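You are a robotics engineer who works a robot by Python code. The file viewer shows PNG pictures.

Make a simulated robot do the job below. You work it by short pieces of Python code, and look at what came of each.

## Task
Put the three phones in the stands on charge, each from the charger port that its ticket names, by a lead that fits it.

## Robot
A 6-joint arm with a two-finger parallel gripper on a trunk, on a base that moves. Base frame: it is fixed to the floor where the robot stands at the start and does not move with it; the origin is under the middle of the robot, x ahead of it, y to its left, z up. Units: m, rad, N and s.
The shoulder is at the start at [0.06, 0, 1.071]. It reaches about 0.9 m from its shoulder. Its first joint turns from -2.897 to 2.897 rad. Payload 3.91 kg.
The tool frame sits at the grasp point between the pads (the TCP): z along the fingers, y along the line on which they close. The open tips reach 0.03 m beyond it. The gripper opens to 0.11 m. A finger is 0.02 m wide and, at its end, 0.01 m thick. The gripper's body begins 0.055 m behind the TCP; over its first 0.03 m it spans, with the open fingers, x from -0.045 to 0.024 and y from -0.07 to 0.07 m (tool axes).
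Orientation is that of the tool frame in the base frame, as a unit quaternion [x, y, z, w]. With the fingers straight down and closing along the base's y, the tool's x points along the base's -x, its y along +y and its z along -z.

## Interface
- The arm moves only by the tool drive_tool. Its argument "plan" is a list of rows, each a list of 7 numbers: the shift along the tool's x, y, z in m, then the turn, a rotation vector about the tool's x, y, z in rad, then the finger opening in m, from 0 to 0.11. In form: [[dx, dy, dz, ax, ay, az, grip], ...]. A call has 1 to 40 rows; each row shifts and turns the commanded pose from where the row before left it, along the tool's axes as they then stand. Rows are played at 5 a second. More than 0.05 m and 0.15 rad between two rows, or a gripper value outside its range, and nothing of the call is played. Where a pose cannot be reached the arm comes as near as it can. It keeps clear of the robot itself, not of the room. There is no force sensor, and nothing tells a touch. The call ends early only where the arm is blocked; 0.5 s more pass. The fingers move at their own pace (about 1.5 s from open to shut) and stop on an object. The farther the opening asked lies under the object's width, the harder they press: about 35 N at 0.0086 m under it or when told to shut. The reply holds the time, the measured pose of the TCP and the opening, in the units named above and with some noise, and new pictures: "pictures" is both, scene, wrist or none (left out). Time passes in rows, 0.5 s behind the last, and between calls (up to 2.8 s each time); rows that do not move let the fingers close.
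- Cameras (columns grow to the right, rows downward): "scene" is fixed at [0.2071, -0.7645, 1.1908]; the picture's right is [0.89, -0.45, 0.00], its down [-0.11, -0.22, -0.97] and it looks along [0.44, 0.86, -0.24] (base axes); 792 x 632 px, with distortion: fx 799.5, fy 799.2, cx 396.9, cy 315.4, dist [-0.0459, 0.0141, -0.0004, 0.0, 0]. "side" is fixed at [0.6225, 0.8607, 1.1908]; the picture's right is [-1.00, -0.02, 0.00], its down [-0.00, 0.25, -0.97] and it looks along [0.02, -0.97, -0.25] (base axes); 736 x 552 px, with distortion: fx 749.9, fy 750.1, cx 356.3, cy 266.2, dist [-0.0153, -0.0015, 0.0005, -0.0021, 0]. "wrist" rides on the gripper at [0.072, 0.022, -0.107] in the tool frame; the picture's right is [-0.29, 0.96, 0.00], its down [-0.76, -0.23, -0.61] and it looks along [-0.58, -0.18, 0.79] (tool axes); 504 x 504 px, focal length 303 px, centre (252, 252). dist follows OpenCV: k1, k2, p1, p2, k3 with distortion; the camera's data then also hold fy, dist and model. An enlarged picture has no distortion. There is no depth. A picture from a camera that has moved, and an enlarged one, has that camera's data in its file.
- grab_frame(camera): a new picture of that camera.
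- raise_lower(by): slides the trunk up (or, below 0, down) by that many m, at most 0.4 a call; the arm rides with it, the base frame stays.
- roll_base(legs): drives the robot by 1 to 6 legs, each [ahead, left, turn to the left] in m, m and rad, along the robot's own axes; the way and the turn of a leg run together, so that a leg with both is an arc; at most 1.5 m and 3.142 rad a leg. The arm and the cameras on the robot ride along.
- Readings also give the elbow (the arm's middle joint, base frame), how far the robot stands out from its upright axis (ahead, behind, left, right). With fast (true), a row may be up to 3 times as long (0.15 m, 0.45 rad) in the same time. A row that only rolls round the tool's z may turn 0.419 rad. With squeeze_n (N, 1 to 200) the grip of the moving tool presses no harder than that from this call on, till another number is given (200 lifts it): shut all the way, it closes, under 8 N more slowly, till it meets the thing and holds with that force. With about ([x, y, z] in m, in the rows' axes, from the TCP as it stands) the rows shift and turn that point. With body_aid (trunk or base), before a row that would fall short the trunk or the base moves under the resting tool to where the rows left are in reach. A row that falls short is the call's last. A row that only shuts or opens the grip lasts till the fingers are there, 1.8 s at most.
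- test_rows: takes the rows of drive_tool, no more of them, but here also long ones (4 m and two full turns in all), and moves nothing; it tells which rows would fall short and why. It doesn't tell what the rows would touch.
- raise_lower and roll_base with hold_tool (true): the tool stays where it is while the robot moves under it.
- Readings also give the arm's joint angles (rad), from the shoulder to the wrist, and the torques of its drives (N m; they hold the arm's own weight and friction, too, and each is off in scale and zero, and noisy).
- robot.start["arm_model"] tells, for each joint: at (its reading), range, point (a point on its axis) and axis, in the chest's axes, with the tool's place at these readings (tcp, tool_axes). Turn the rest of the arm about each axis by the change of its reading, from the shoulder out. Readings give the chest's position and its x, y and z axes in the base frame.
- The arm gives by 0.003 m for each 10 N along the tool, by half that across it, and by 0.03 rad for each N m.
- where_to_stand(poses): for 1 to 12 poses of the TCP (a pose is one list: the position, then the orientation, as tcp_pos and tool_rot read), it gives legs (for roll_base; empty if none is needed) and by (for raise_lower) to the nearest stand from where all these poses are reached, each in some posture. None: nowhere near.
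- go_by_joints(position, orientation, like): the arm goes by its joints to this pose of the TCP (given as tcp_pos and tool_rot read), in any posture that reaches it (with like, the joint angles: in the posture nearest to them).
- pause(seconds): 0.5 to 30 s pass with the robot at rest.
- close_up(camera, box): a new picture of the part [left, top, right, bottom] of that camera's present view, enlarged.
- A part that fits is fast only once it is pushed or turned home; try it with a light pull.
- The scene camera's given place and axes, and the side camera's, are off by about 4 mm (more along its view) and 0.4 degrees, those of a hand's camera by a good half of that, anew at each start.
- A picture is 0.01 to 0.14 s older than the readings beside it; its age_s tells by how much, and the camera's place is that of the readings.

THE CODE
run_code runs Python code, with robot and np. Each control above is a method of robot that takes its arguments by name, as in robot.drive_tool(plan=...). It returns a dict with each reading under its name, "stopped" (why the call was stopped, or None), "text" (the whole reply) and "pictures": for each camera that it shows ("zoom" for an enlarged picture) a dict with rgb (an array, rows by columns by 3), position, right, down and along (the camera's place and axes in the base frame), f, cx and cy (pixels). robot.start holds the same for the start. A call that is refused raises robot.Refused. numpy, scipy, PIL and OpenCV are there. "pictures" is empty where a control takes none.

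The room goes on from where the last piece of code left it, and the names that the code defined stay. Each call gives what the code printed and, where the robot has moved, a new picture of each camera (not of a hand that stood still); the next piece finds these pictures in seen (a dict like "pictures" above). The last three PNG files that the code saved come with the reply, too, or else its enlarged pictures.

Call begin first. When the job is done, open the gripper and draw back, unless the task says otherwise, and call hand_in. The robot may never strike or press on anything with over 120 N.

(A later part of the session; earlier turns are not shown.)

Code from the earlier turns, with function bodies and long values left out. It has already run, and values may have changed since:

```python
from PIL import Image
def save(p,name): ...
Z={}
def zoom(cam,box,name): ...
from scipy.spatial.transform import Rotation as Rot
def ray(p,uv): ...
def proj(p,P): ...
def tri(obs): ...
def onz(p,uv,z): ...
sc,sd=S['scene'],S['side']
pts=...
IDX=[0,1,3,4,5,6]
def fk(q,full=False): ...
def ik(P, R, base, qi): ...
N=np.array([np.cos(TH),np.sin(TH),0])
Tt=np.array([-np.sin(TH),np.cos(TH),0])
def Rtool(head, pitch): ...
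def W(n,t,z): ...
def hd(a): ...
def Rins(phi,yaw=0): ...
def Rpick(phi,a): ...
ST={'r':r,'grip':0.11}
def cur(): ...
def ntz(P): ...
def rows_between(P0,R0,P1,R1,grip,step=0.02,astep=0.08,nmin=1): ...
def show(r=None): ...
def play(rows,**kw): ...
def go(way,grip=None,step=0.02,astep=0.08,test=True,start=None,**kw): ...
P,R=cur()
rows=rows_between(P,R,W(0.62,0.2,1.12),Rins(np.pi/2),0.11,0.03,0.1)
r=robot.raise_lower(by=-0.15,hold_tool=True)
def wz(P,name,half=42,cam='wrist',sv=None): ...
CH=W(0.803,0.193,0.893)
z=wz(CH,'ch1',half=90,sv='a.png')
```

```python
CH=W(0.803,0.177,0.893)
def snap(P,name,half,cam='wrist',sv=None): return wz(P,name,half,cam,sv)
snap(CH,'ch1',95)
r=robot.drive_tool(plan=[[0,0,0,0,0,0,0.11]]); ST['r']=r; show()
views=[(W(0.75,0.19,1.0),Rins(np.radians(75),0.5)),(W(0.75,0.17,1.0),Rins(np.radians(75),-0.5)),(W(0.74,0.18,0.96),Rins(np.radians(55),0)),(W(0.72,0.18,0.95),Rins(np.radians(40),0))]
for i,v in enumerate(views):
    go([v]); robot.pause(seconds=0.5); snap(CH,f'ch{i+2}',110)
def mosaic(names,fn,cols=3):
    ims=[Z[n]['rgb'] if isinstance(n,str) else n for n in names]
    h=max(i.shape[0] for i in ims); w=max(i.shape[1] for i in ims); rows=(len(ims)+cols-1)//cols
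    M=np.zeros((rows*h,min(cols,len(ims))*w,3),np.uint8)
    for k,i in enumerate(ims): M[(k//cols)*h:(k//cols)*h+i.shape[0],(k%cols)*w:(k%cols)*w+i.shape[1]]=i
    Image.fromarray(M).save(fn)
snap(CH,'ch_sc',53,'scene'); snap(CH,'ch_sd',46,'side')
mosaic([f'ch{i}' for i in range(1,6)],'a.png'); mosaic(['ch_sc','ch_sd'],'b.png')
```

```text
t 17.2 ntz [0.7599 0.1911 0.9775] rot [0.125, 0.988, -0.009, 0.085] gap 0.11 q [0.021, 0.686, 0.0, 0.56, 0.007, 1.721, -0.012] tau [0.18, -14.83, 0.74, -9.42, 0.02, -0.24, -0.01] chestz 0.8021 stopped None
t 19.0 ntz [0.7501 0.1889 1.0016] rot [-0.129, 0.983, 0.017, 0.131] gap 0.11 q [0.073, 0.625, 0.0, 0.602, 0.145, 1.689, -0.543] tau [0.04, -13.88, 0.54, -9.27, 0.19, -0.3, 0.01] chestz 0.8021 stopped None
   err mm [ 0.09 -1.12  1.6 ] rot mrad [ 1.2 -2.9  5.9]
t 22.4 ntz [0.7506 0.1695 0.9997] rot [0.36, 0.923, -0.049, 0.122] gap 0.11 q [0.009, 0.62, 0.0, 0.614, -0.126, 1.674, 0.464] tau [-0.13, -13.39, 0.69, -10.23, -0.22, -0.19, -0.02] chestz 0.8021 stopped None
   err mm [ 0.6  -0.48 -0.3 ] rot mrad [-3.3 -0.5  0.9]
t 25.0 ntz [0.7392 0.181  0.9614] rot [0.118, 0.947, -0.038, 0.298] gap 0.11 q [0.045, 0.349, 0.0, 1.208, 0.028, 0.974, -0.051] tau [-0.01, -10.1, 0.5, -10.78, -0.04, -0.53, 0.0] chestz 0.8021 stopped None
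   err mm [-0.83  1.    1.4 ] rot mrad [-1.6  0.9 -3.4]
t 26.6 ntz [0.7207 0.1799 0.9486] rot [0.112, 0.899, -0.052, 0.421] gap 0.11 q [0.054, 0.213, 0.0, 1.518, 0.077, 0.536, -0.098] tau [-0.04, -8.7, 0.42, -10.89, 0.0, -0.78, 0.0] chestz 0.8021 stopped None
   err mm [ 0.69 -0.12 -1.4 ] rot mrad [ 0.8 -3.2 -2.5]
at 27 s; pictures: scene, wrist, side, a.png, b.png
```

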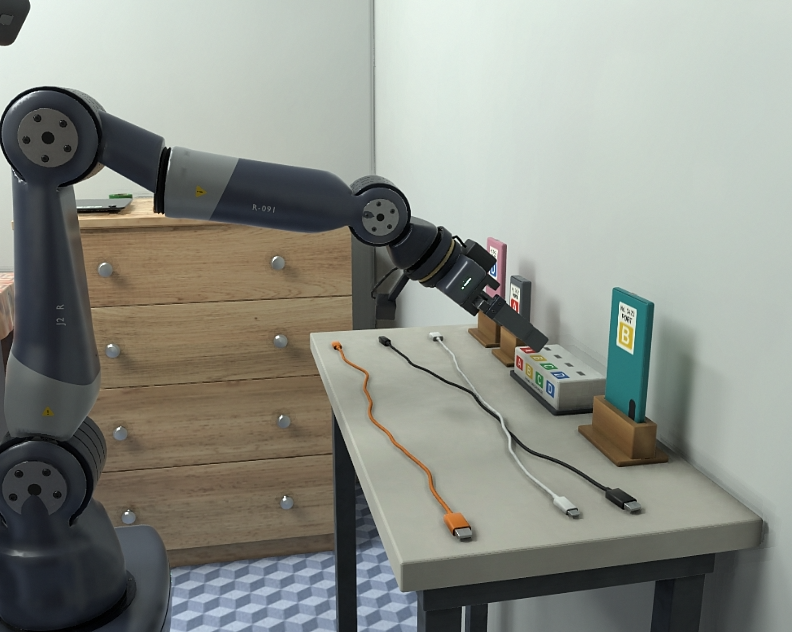

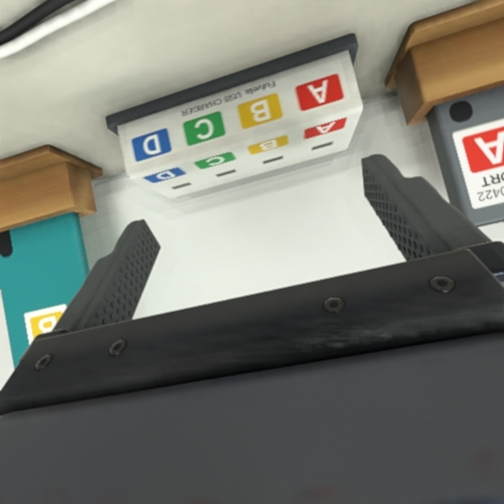

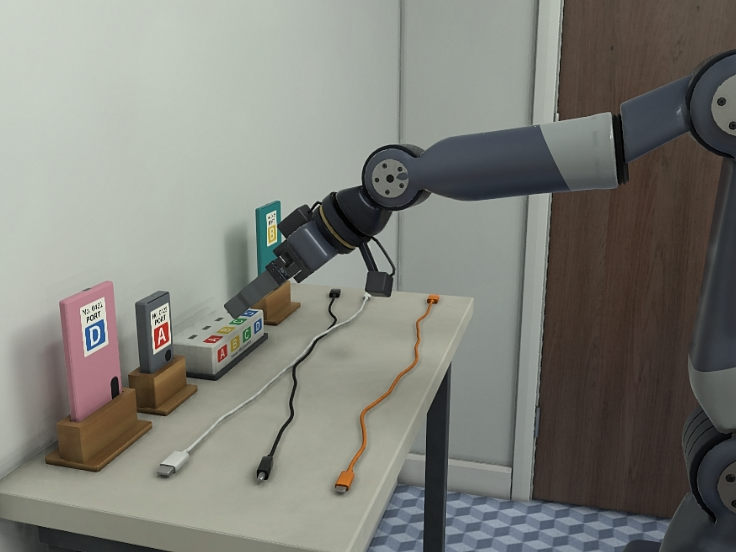

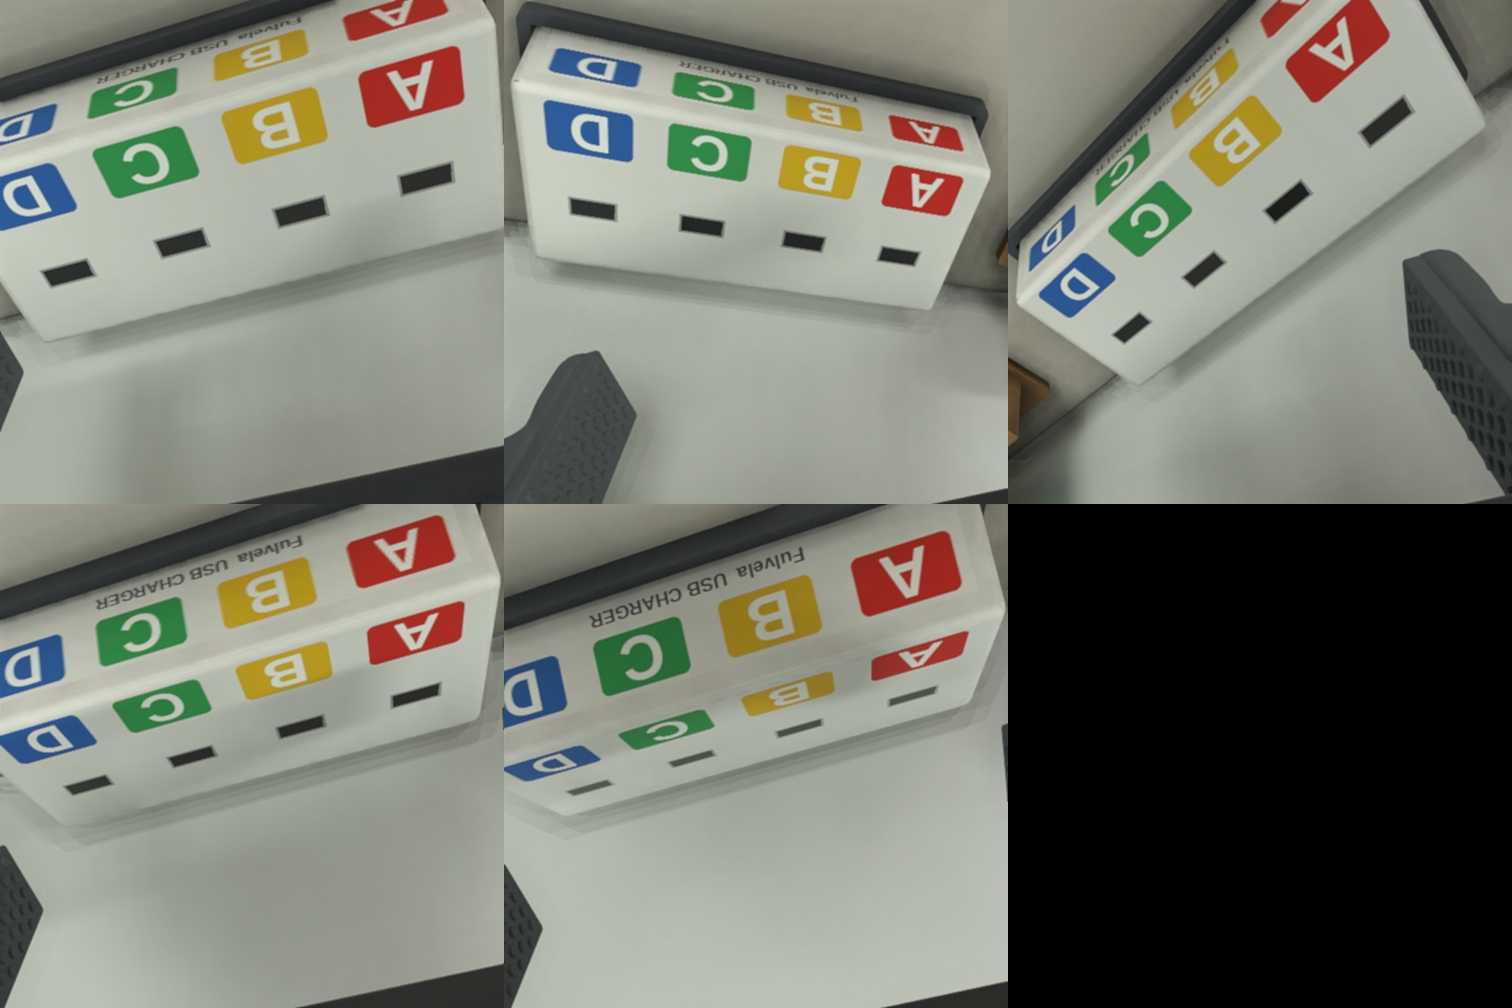

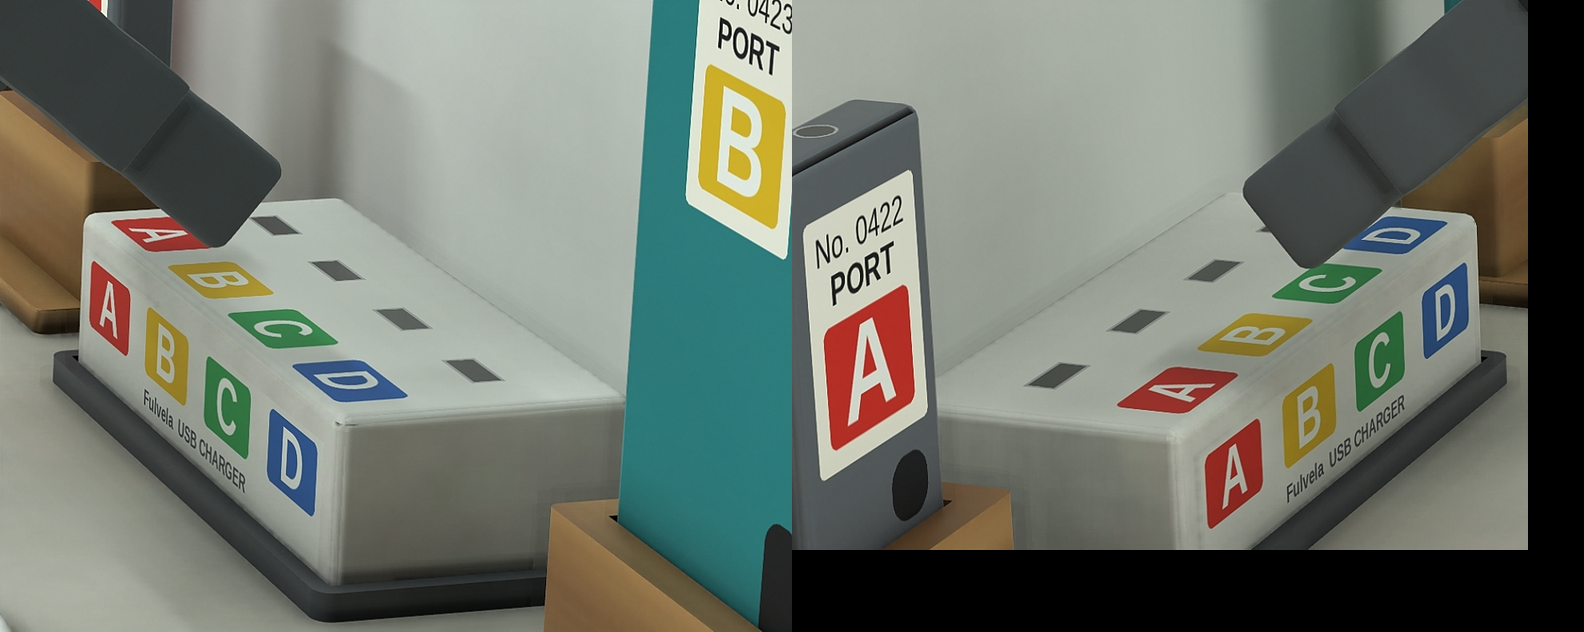

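```python
Ps=[];Rs=[]
for i in range(8):
    r=robot.drive_tool(plan=[[0,0,0,0,0,0,0.11]]); ST['r']=r
    P,R=cur(); Ps.append(P); Rs.append(R); print(ntz(P),r['tool_rot'],r['joint angles'],r['chest position'])
Pm=np.mean(Ps,0); Rm=Rot.from_matrix(np.array(Rs)).mean().as_matrix()
print(ntz(Pm),np.std(Ps,0))
ST['cmd']=(Pm,Rm)
LOG=[]
def go(way,grip=None,step=0.02,astep=0.08,quiet=False,**kw):
    if grip is not None: ST['grip']=grip
    P,R=ST['cmd']; rows=[]
    for P1,R1 in way:
        R1=R if R1 is None else R1
        rows+=rows_between(P,R,np.array(P1),R1,ST['grip'],step,astep); P,R=np.array(P1),R1
    ok=play(rows,**kw)
    Pm,Rm=cur()
    if ok: ST['cmd']=(P,R)
    else: ST['cmd']=(Pm,Rm)
    e=ntz(Pm-P)*1000; er=ntz(Rot.from_matrix(Rm@R.T).as_rotvec())*1000
    LOG.append((P,R,e,er))
    if not quiet:
        r=ST['r']; print('cmd',np.round(ntz(P),4),'err',np.round(e,1),np.round(er,0),'gap',r['finger_gap'],'q',np.round(np.array(r['joint angles'])[IDX],2),'tau',np.array(r['joint torques'])[IDX],'cz',r['chest position'][2])
    if not ok: raise RuntimeError('stopped')
    return ok
def snap(P,name,half,cam='wrist',sv=None):
    z=wz(P,name,half,cam,sv); z['cmd']=ST['cmd']; return z
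PINK=W(0.798,0.41,1.008); GREY=W(0.794,0.31,0.971); TEAL=W(0.79,0.0,1.016)
go([(W(0.70,0.2,1.09),Rins(np.radians(55))),(W(0.75,0.31,1.08),Rins(np.radians(62)))],step=0.03)
snap(GREY,'grey1',60)
go([(W(0.75,0.37,1.08),Rins(np.radians(62)))],step=0.03)
snap(PINK,'pink1',70);snap(GREY,'grey2',60)
mosaic(['grey1','pink1','grey2'],'a.png')
```

```text
[0.7208 0.1799 0.9485] [0.112, 0.9, -0.052, 0.419] [0.054, 0.215, 0.0, 1.517, 0.075, 0.539, -0.096] [0.173, 0.1629, 0.8021]
[0.7208 0.1799 0.9485] [0.112, 0.9, -0.052, 0.419] [0.054, 0.215, 0.0, 1.517, 0.075, 0.539, -0.096] [0.173, 0.1629, 0.8021]
[0.7208 0.1799 0.9485] [0.112, 0.9, -0.052, 0.419] [0.054, 0.215, 0.0, 1.517, 0.075, 0.539, -0.096] [0.173, 0.1629, 0.8021]
[0.7208 0.1799 0.9485] [0.112, 0.9, -0.052, 0.419] [0.054, 0.215, 0.0, 1.517, 0.075, 0.539, -0.096] [0.173, 0.1629, 0.8021]
[0.7208 0.1799 0.9485] [0.112, 0.9, -0.052, 0.419] [0.054, 0.215, 0.0, 1.517, 0.075, 0.539, -0.096] [0.173, 0.1629, 0.8021]
[0.7208 0.1799 0.9485] [0.112, 0.9, -0.052, 0.419] [0.054, 0.215, 0.0, 1.517, 0.075, 0.539, -0.096] [0.173, 0.1629, 0.8021]
[0.7208 0.1799 0.9485] [0.112, 0.9, -0.052, 0.419] [0.054, 0.215, 0.0, 1.517, 0.075, 0.539, -0.096] [0.173, 0.1629, 0.8021]
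[0.7208 0.1799 0.9485] [0.112, 0.9, -0.052, 0.419] [0.054, 0.215, 0.0, 1.517, 0.075, 0.539, -0.096] [0.173, 0.1629, 0.8021]
[0.7208 0.1799 0.9485] [0. 0. 0.]
cmd [0.75 0.31 1.08] err [-1.4  0.6  1.3] [ 4.  1. -2.] gap 0.11 q [-0.23  0.55  0.52 -0.1   1.59  0.21] tau [  0.92 -12.88  -9.14   0.02  -0.58  -0.1 ] cz 0.8021
cmd [0.75 0.37 1.08] err [ 0.  -0.3 -0.2] [ 2.  0. -4.] gap 0.11 q [-0.35  0.63  0.4  -0.16  1.65  0.3 ] tau [  0.46 -13.91  -9.16  -0.09  -0.53  -0.05] cz 0.8021
at 33 s; pictures: scene, wrist, side, a.png
```

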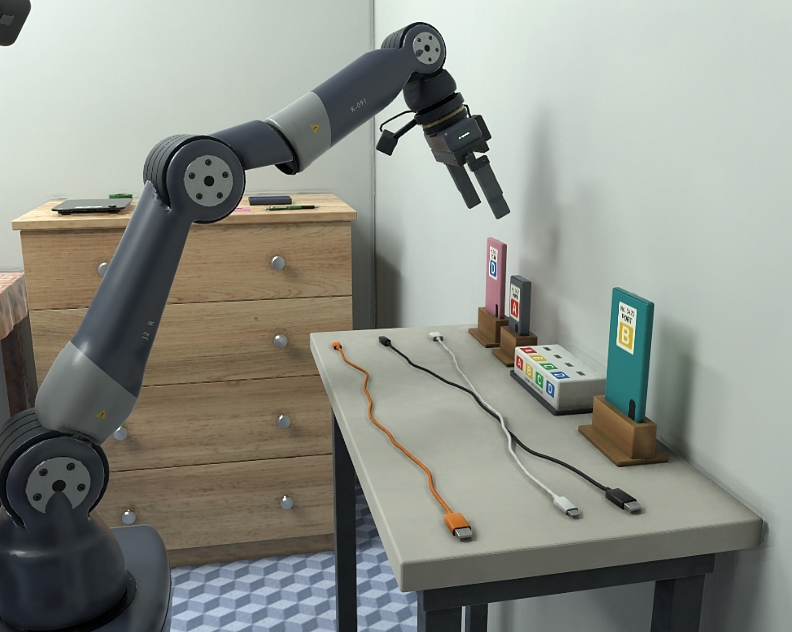

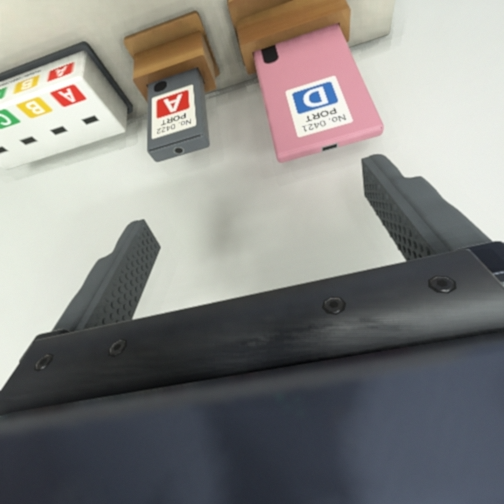

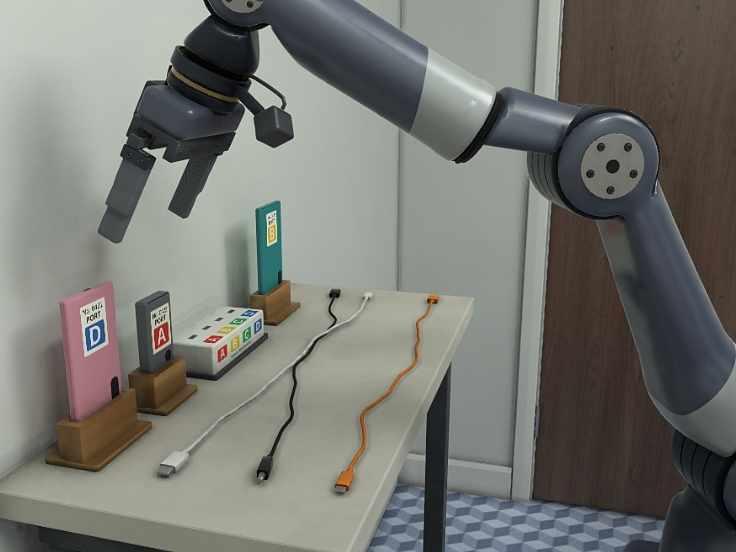

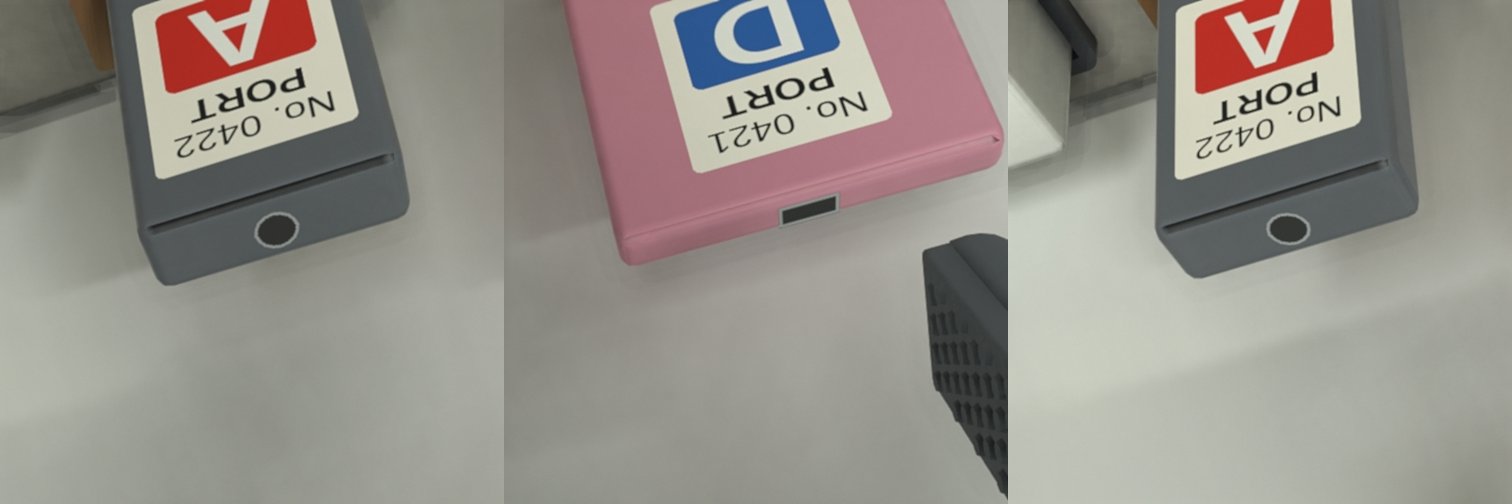

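```python
go([(W(0.76,0.41,1.07),Rins(np.radians(58),0.3))],step=0.03)
snap(PINK,'pink2',70)
go([(W(0.74,0.3,1.1),Rins(np.radians(58))),(W(0.75,0.0,1.09),Rins(np.radians(60)))],step=0.03)
snap(TEAL,'teal1',70)
go([(W(0.755,0.02,1.08),Rins(np.radians(60),-0.4))],step=0.03)
snap(TEAL,'teal2',70)
go([(W(0.66,-0.02,1.06),Rins(np.radians(70),-0.8)),(W(0.66,-0.11,0.95),Rpick(np.radians(15),-np.pi/2))],step=0.03)
PL={k:tri([(sc,a),(sd,b)])[0] for k,(a,b) in pts.items()}
snap(PL['whiteC'],'wC1',70);snap(PL['blackA'],'bA1',70);snap(PL['orangeA'],'oA1',70)
mosaic(['pink2','teal1','teal2','wC1','bA1','oA1'],'a.png')
```

```text
cmd [0.76 0.41 1.07] err [-0.9 -0.3 -0.2] [-1.  3.  3.] gap 0.11 q [-0.36  0.62  0.46 -0.03  1.5   0.05] tau [  0.23 -13.45 -10.36   0.07  -0.49   0.03] cz 0.8021
cmd [0.75 0.   1.09] err [-0.7  0.6  0.6] [ 5. -6.  3.] gap 0.11 q [ 0.42  0.67  0.31  0.21  1.66 -0.34] tau [  0.06 -14.27  -9.17   0.23  -0.44  -0.02] cz 0.8021
cmd [0.755 0.02  1.08 ] err [-0.5 -0.5 -0.6] [ 5. -7.  4.] gap 0.11 q [ 0.29  0.61  0.45 -0.05  1.56  0.1 ] tau [  0.34 -13.72  -9.46   0.06  -0.55  -0.07] cz 0.8021
cmd [ 0.66 -0.11  0.95] err [-1.2  0.1 -0.1] [-1. -4. -2.] gap 0.11 q [ 0.5   0.66  0.7  -0.23  1.65 -2.1 ] tau [ -0.02 -14.25  -9.34  -0.38  -0.2    0.03] cz 0.8021
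at 48 s; pictures: scene, wrist, side, a.png
```

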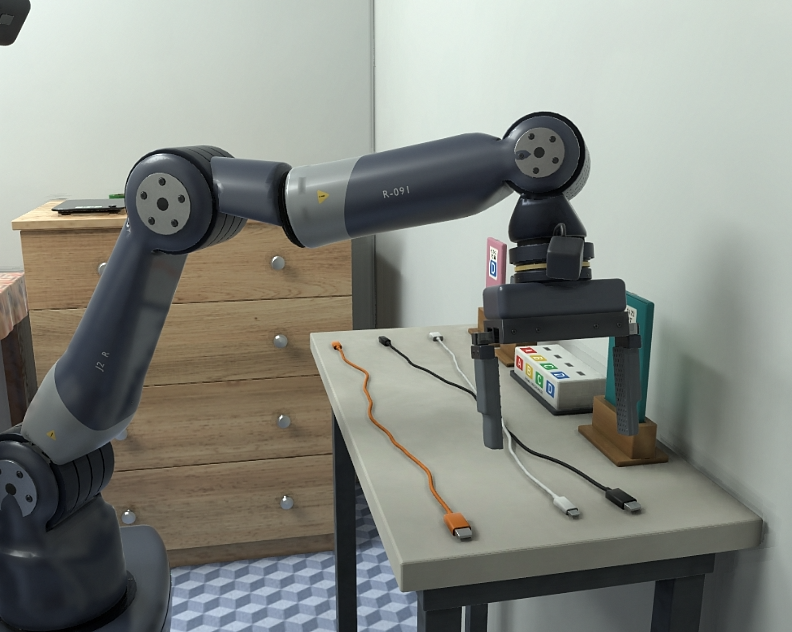

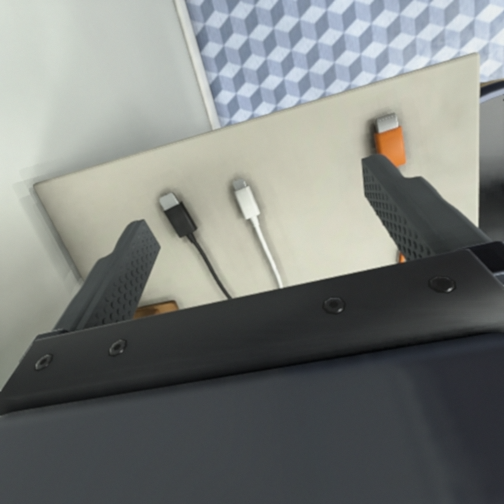

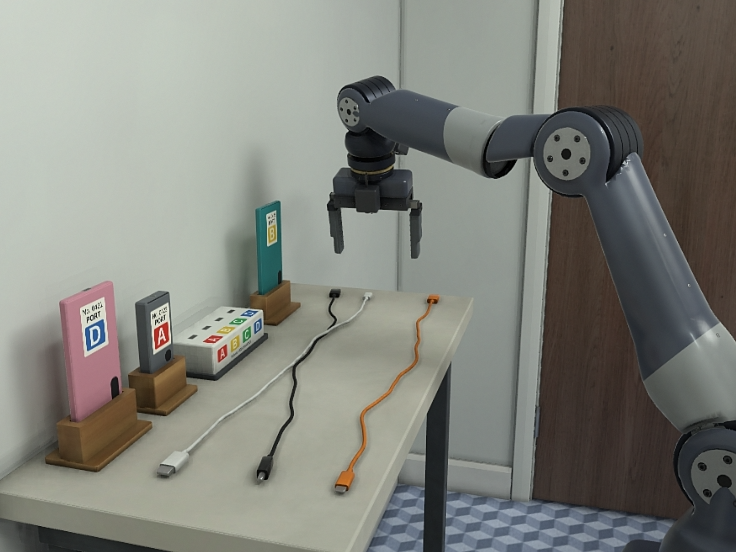

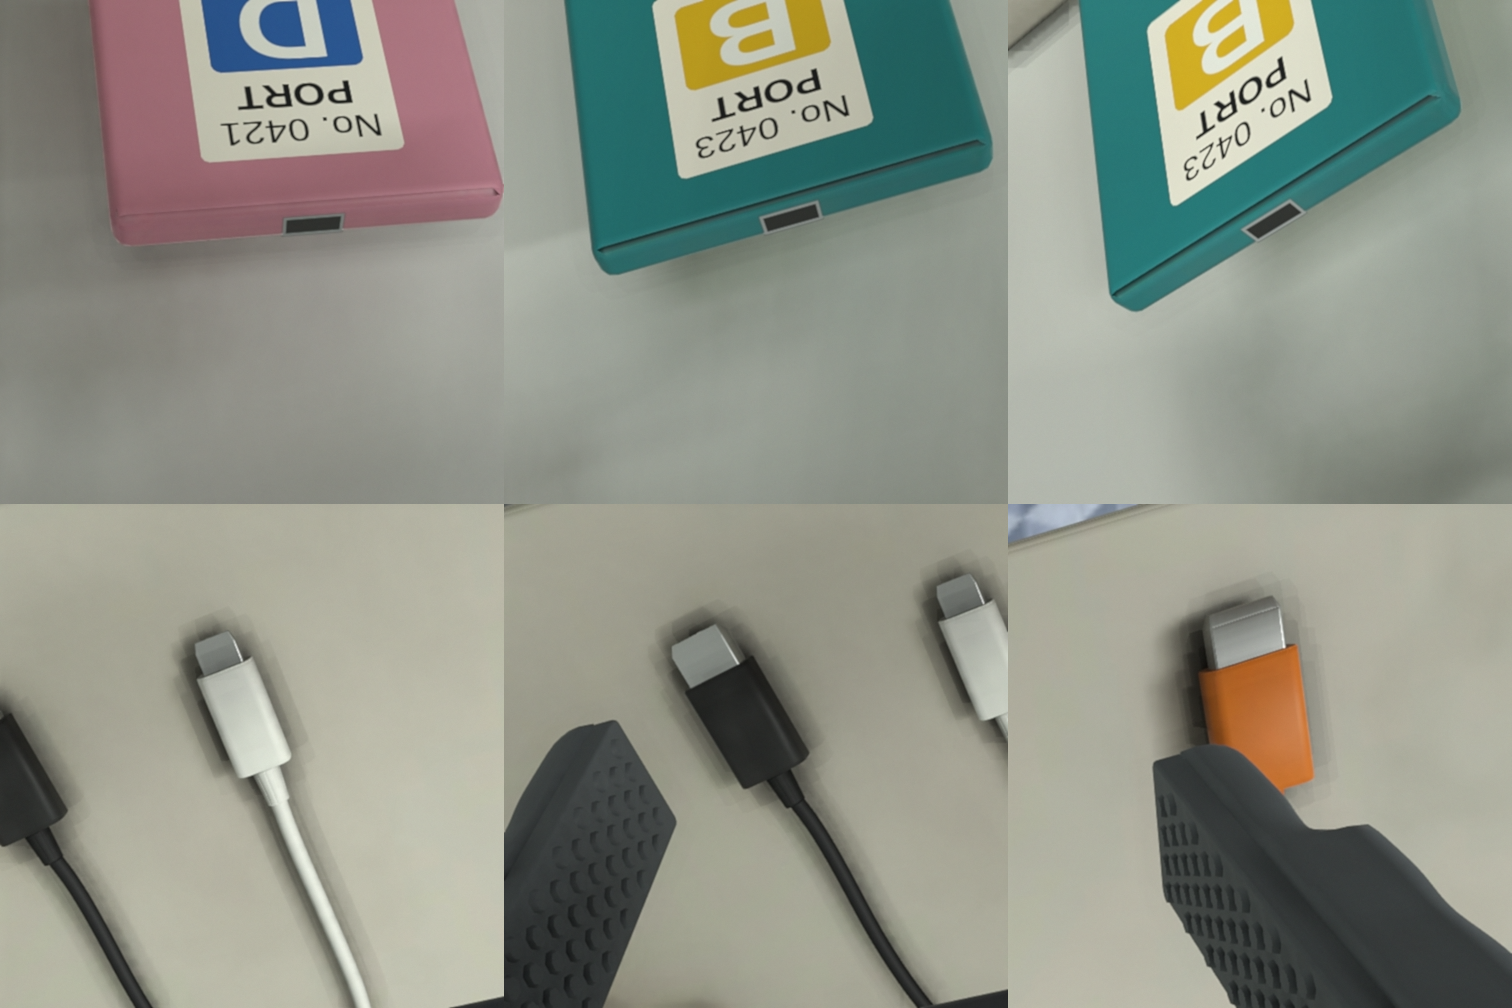

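```python
go([(W(0.60,-0.12,0.94),Rpick(np.radians(20),-np.pi/2))],step=0.03)
snap(PL['whiteC'],'wC2',70);snap(PL['oA'] if 'oA' in PL else PL['orangeA'],'oA2',70);snap(PL['blackA'],'bA2',70)
go([(W(0.62,0.0,1.0),Rins(np.radians(75),-0.8)),(W(0.62,0.2,1.0),Rins(np.radians(70),0)),(W(0.62,0.35,1.0),Rins(np.radians(75),0.8)),(W(0.60,0.43,0.95),Rpick(np.radians(20),np.pi/2))],step=0.035,astep=0.1)
snap(PL['orangeC'],'oC1',70);snap(PL['blackB'],'bB1',70)
go([(W(0.67,0.44,0.95),Rpick(np.radians(20),np.pi/2))],step=0.03)
snap(PL['whiteA'],'wA1',70);snap(PL['blackB'],'bB2',70)
mosaic(['wC2','oA2','oC1','bB1','wA1','bB2'],'a.png')
```

```text
cmd [ 0.6  -0.12  0.94] err [-0.4  0.4 -0.9] [-2. -6. -2.] gap 0.11 q [ 0.55  0.48  1.02 -0.3   1.45 -2.11] tau [ -0.07 -11.7  -10.31  -0.51  -0.19   0.02] cz 0.8021
cmd [0.6  0.43 0.95] err [-1.1 -0.7 -0.2] [-1. -2.  1.] gap 0.11 q [-0.37  0.37  1.14  0.32  1.5   1.94] tau [  0.2  -10.23 -10.39   0.39  -0.07  -0.05] cz 0.8021
cmd [0.67 0.44 0.95] err [-0.  -2.  -0.4] [-1.  0.  5.] gap 0.11 q [-0.34  0.57  0.85  0.33  1.6   1.93] tau [  0.11 -13.26  -9.57   0.46  -0.22  -0.1 ] cz 0.8021
at 65 s; pictures: scene, wrist, side, a.png
```

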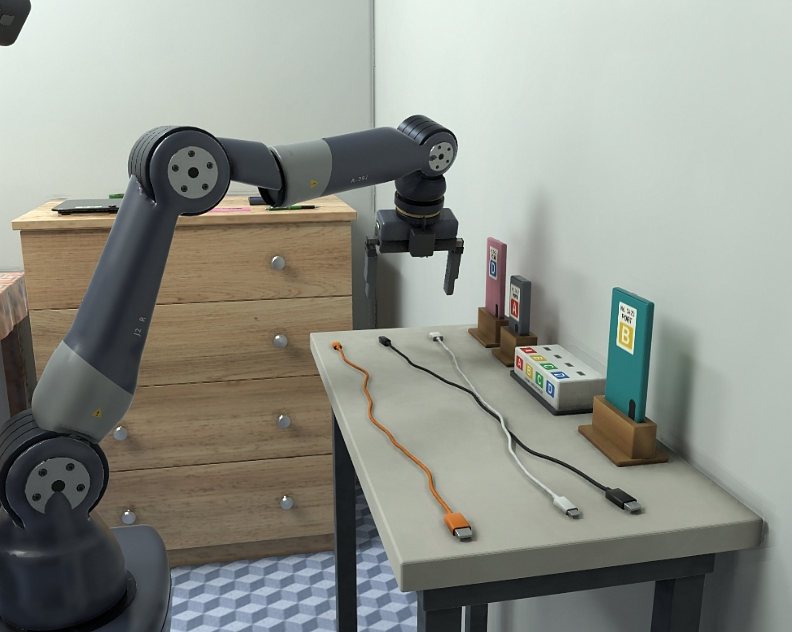

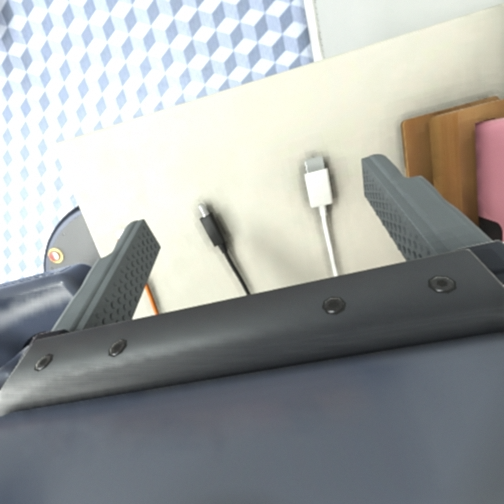

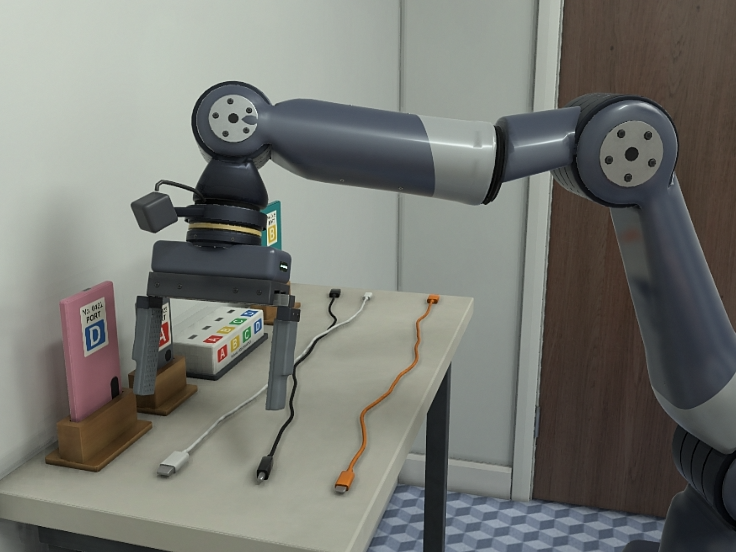

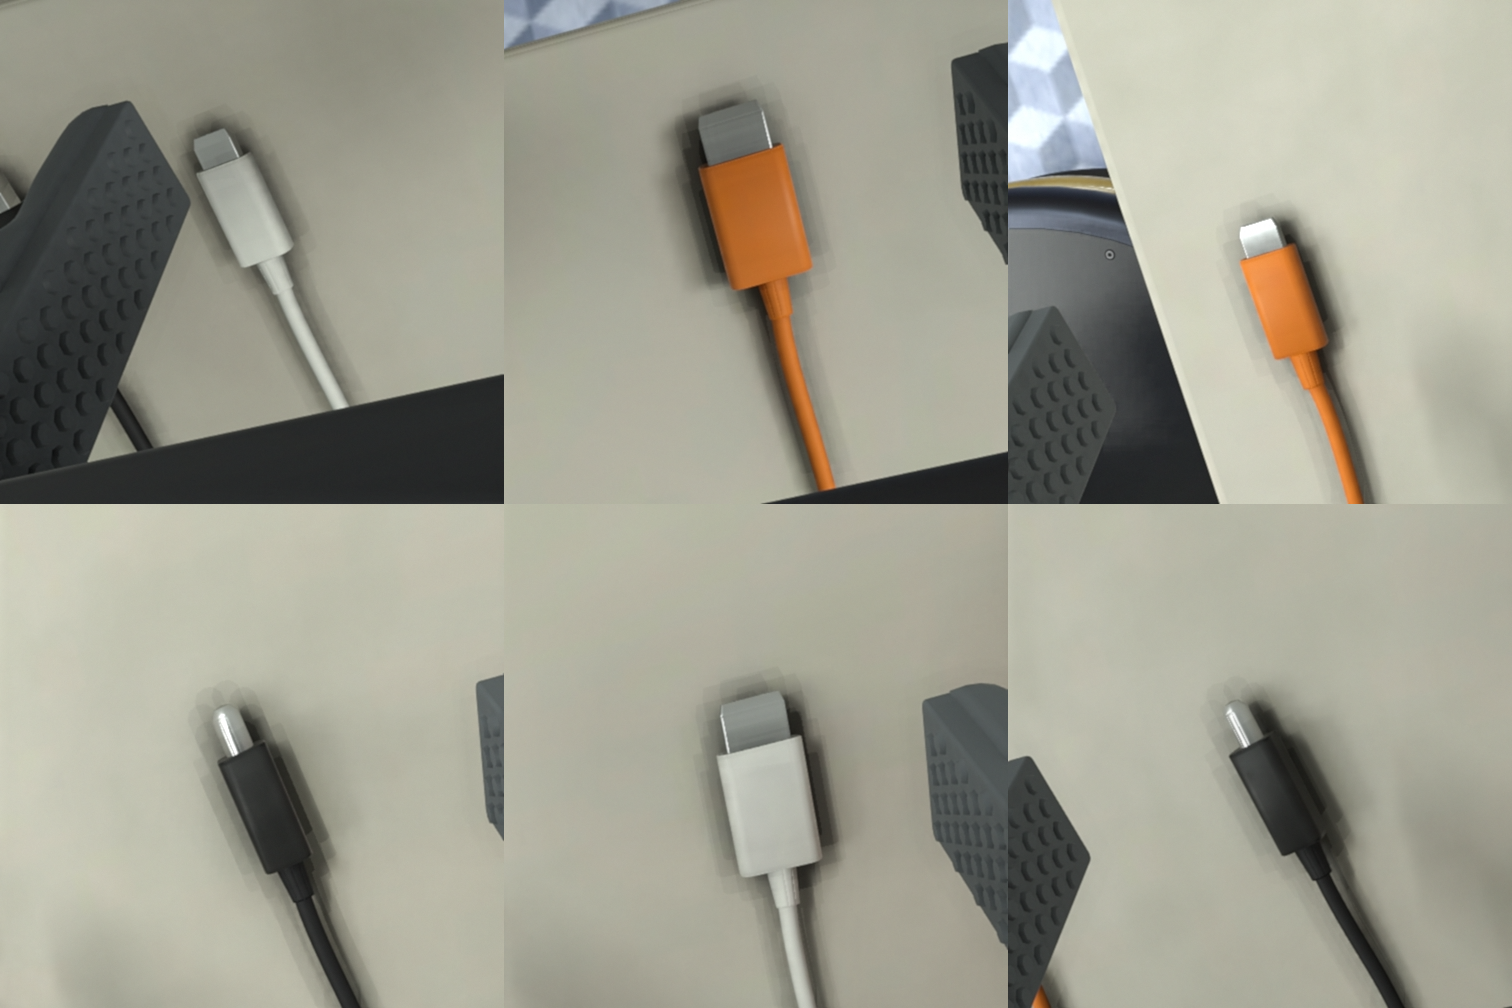

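```python
go([(W(0.62,0.42,1.05),Rpick(np.radians(25),np.pi/2))],step=0.03)
snap(CH,'ch_sc',53,'scene'); snap(CH,'ch_sd',46,'side')
snap((PINK+GREY)/2,'pg_sc',53,'scene'); snap((PINK+GREY)/2,'pg_sd',46,'side')
snap(TEAL,'te_sc',53,'scene'); snap(TEAL,'te_sd',46,'side')
mosaic(['ch_sc','ch_sd'],'a.png'); mosaic(['pg_sc','pg_sd'],'b.png'); mosaic(['te_sc','te_sd'],'c.png')
```

```text
cmd [0.62 0.42 1.05] err [-1.5 -1.2  1.1] [-2. -4.  2.] gap 0.11 q [-0.3   0.43  0.78  0.42  1.77  1.99] tau [  0.27 -10.83  -9.93   0.57  -0.13  -0.1 ] cz 0.8021
at 66 s; pictures: scene, wrist, side, a.png, b.png, c.png
```

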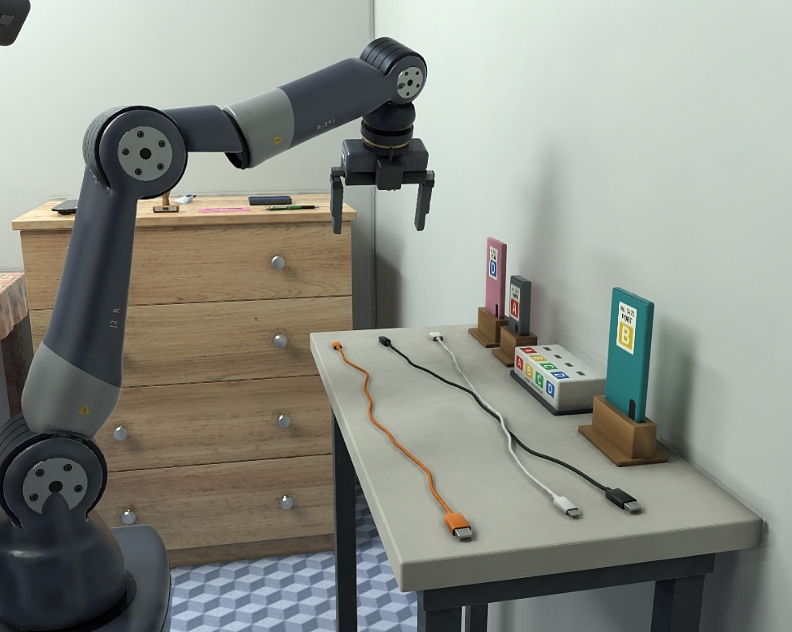

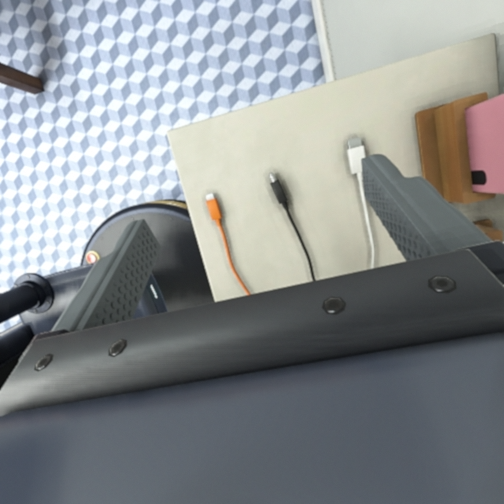

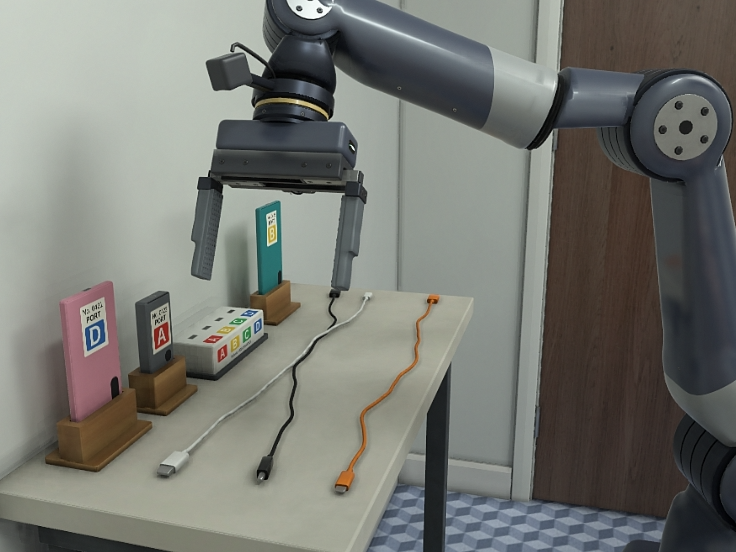

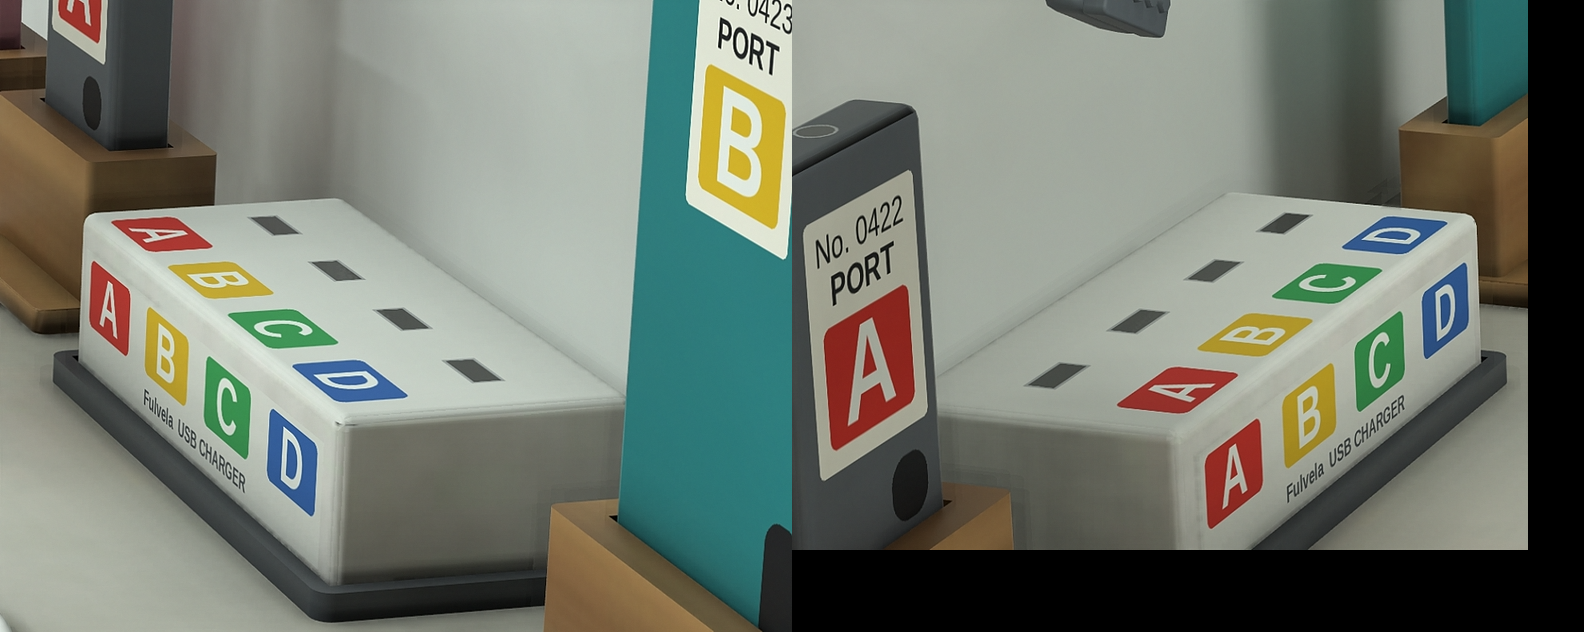

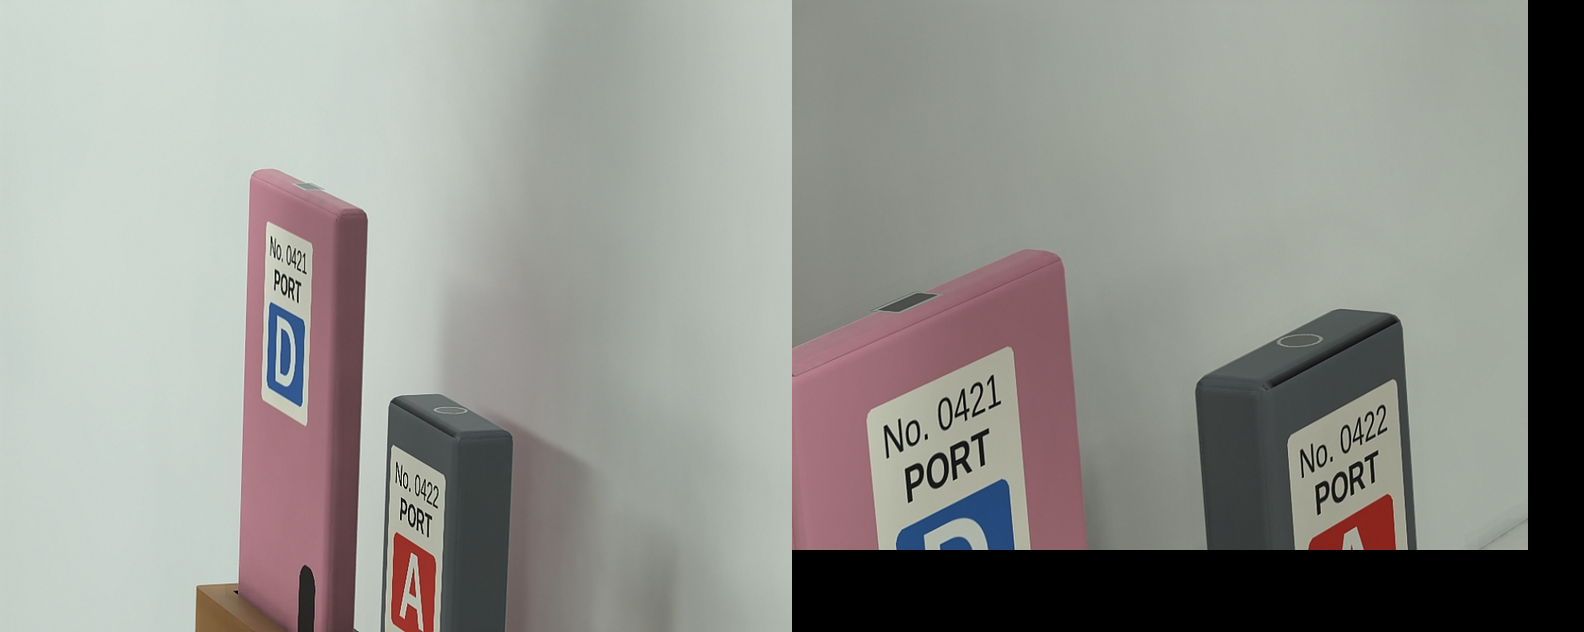

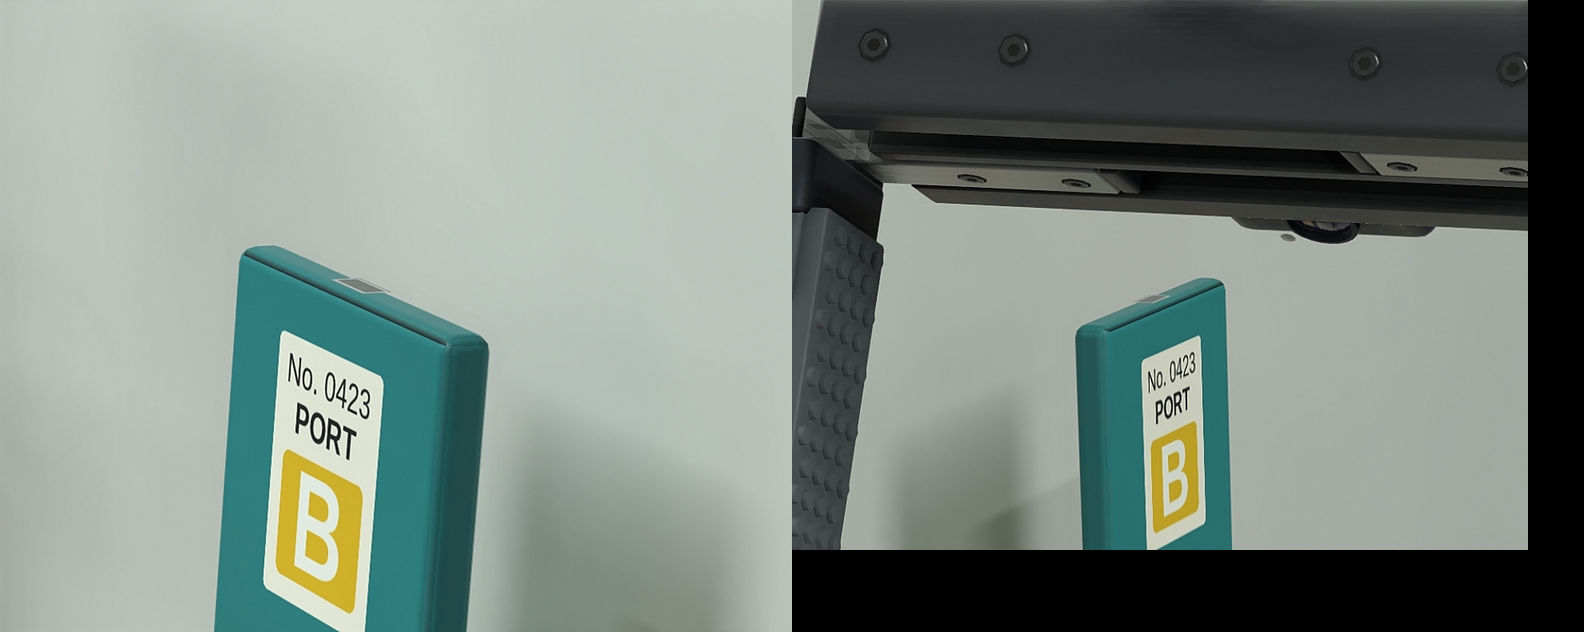

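```python
snap((PL['whiteC']+PL['blackA'])/2,'r_sc',53,'scene'); snap((PL['whiteC']+PL['blackA'])/2,'r_sd',46,'side')
snap(PL['orangeA'],'ro_sc',53,'scene'); snap(PL['orangeA'],'ro_sd',46,'side')
snap(PL['blackB'],'l_sc',53,'scene'); snap((PL['blackB']+PL['orangeC'])/2,'l_sd',46,'side'); snap(PL['whiteA'],'lw_sd',46,'side')
mosaic(['r_sc','r_sd'],'a.png'); mosaic(['ro_sc','ro_sd'],'b.png'); mosaic(['l_sc','l_sd','lw_sd'],'c.png',cols=2)
```

```text
at 66 s; pictures: a.png, b.png, c.png
```

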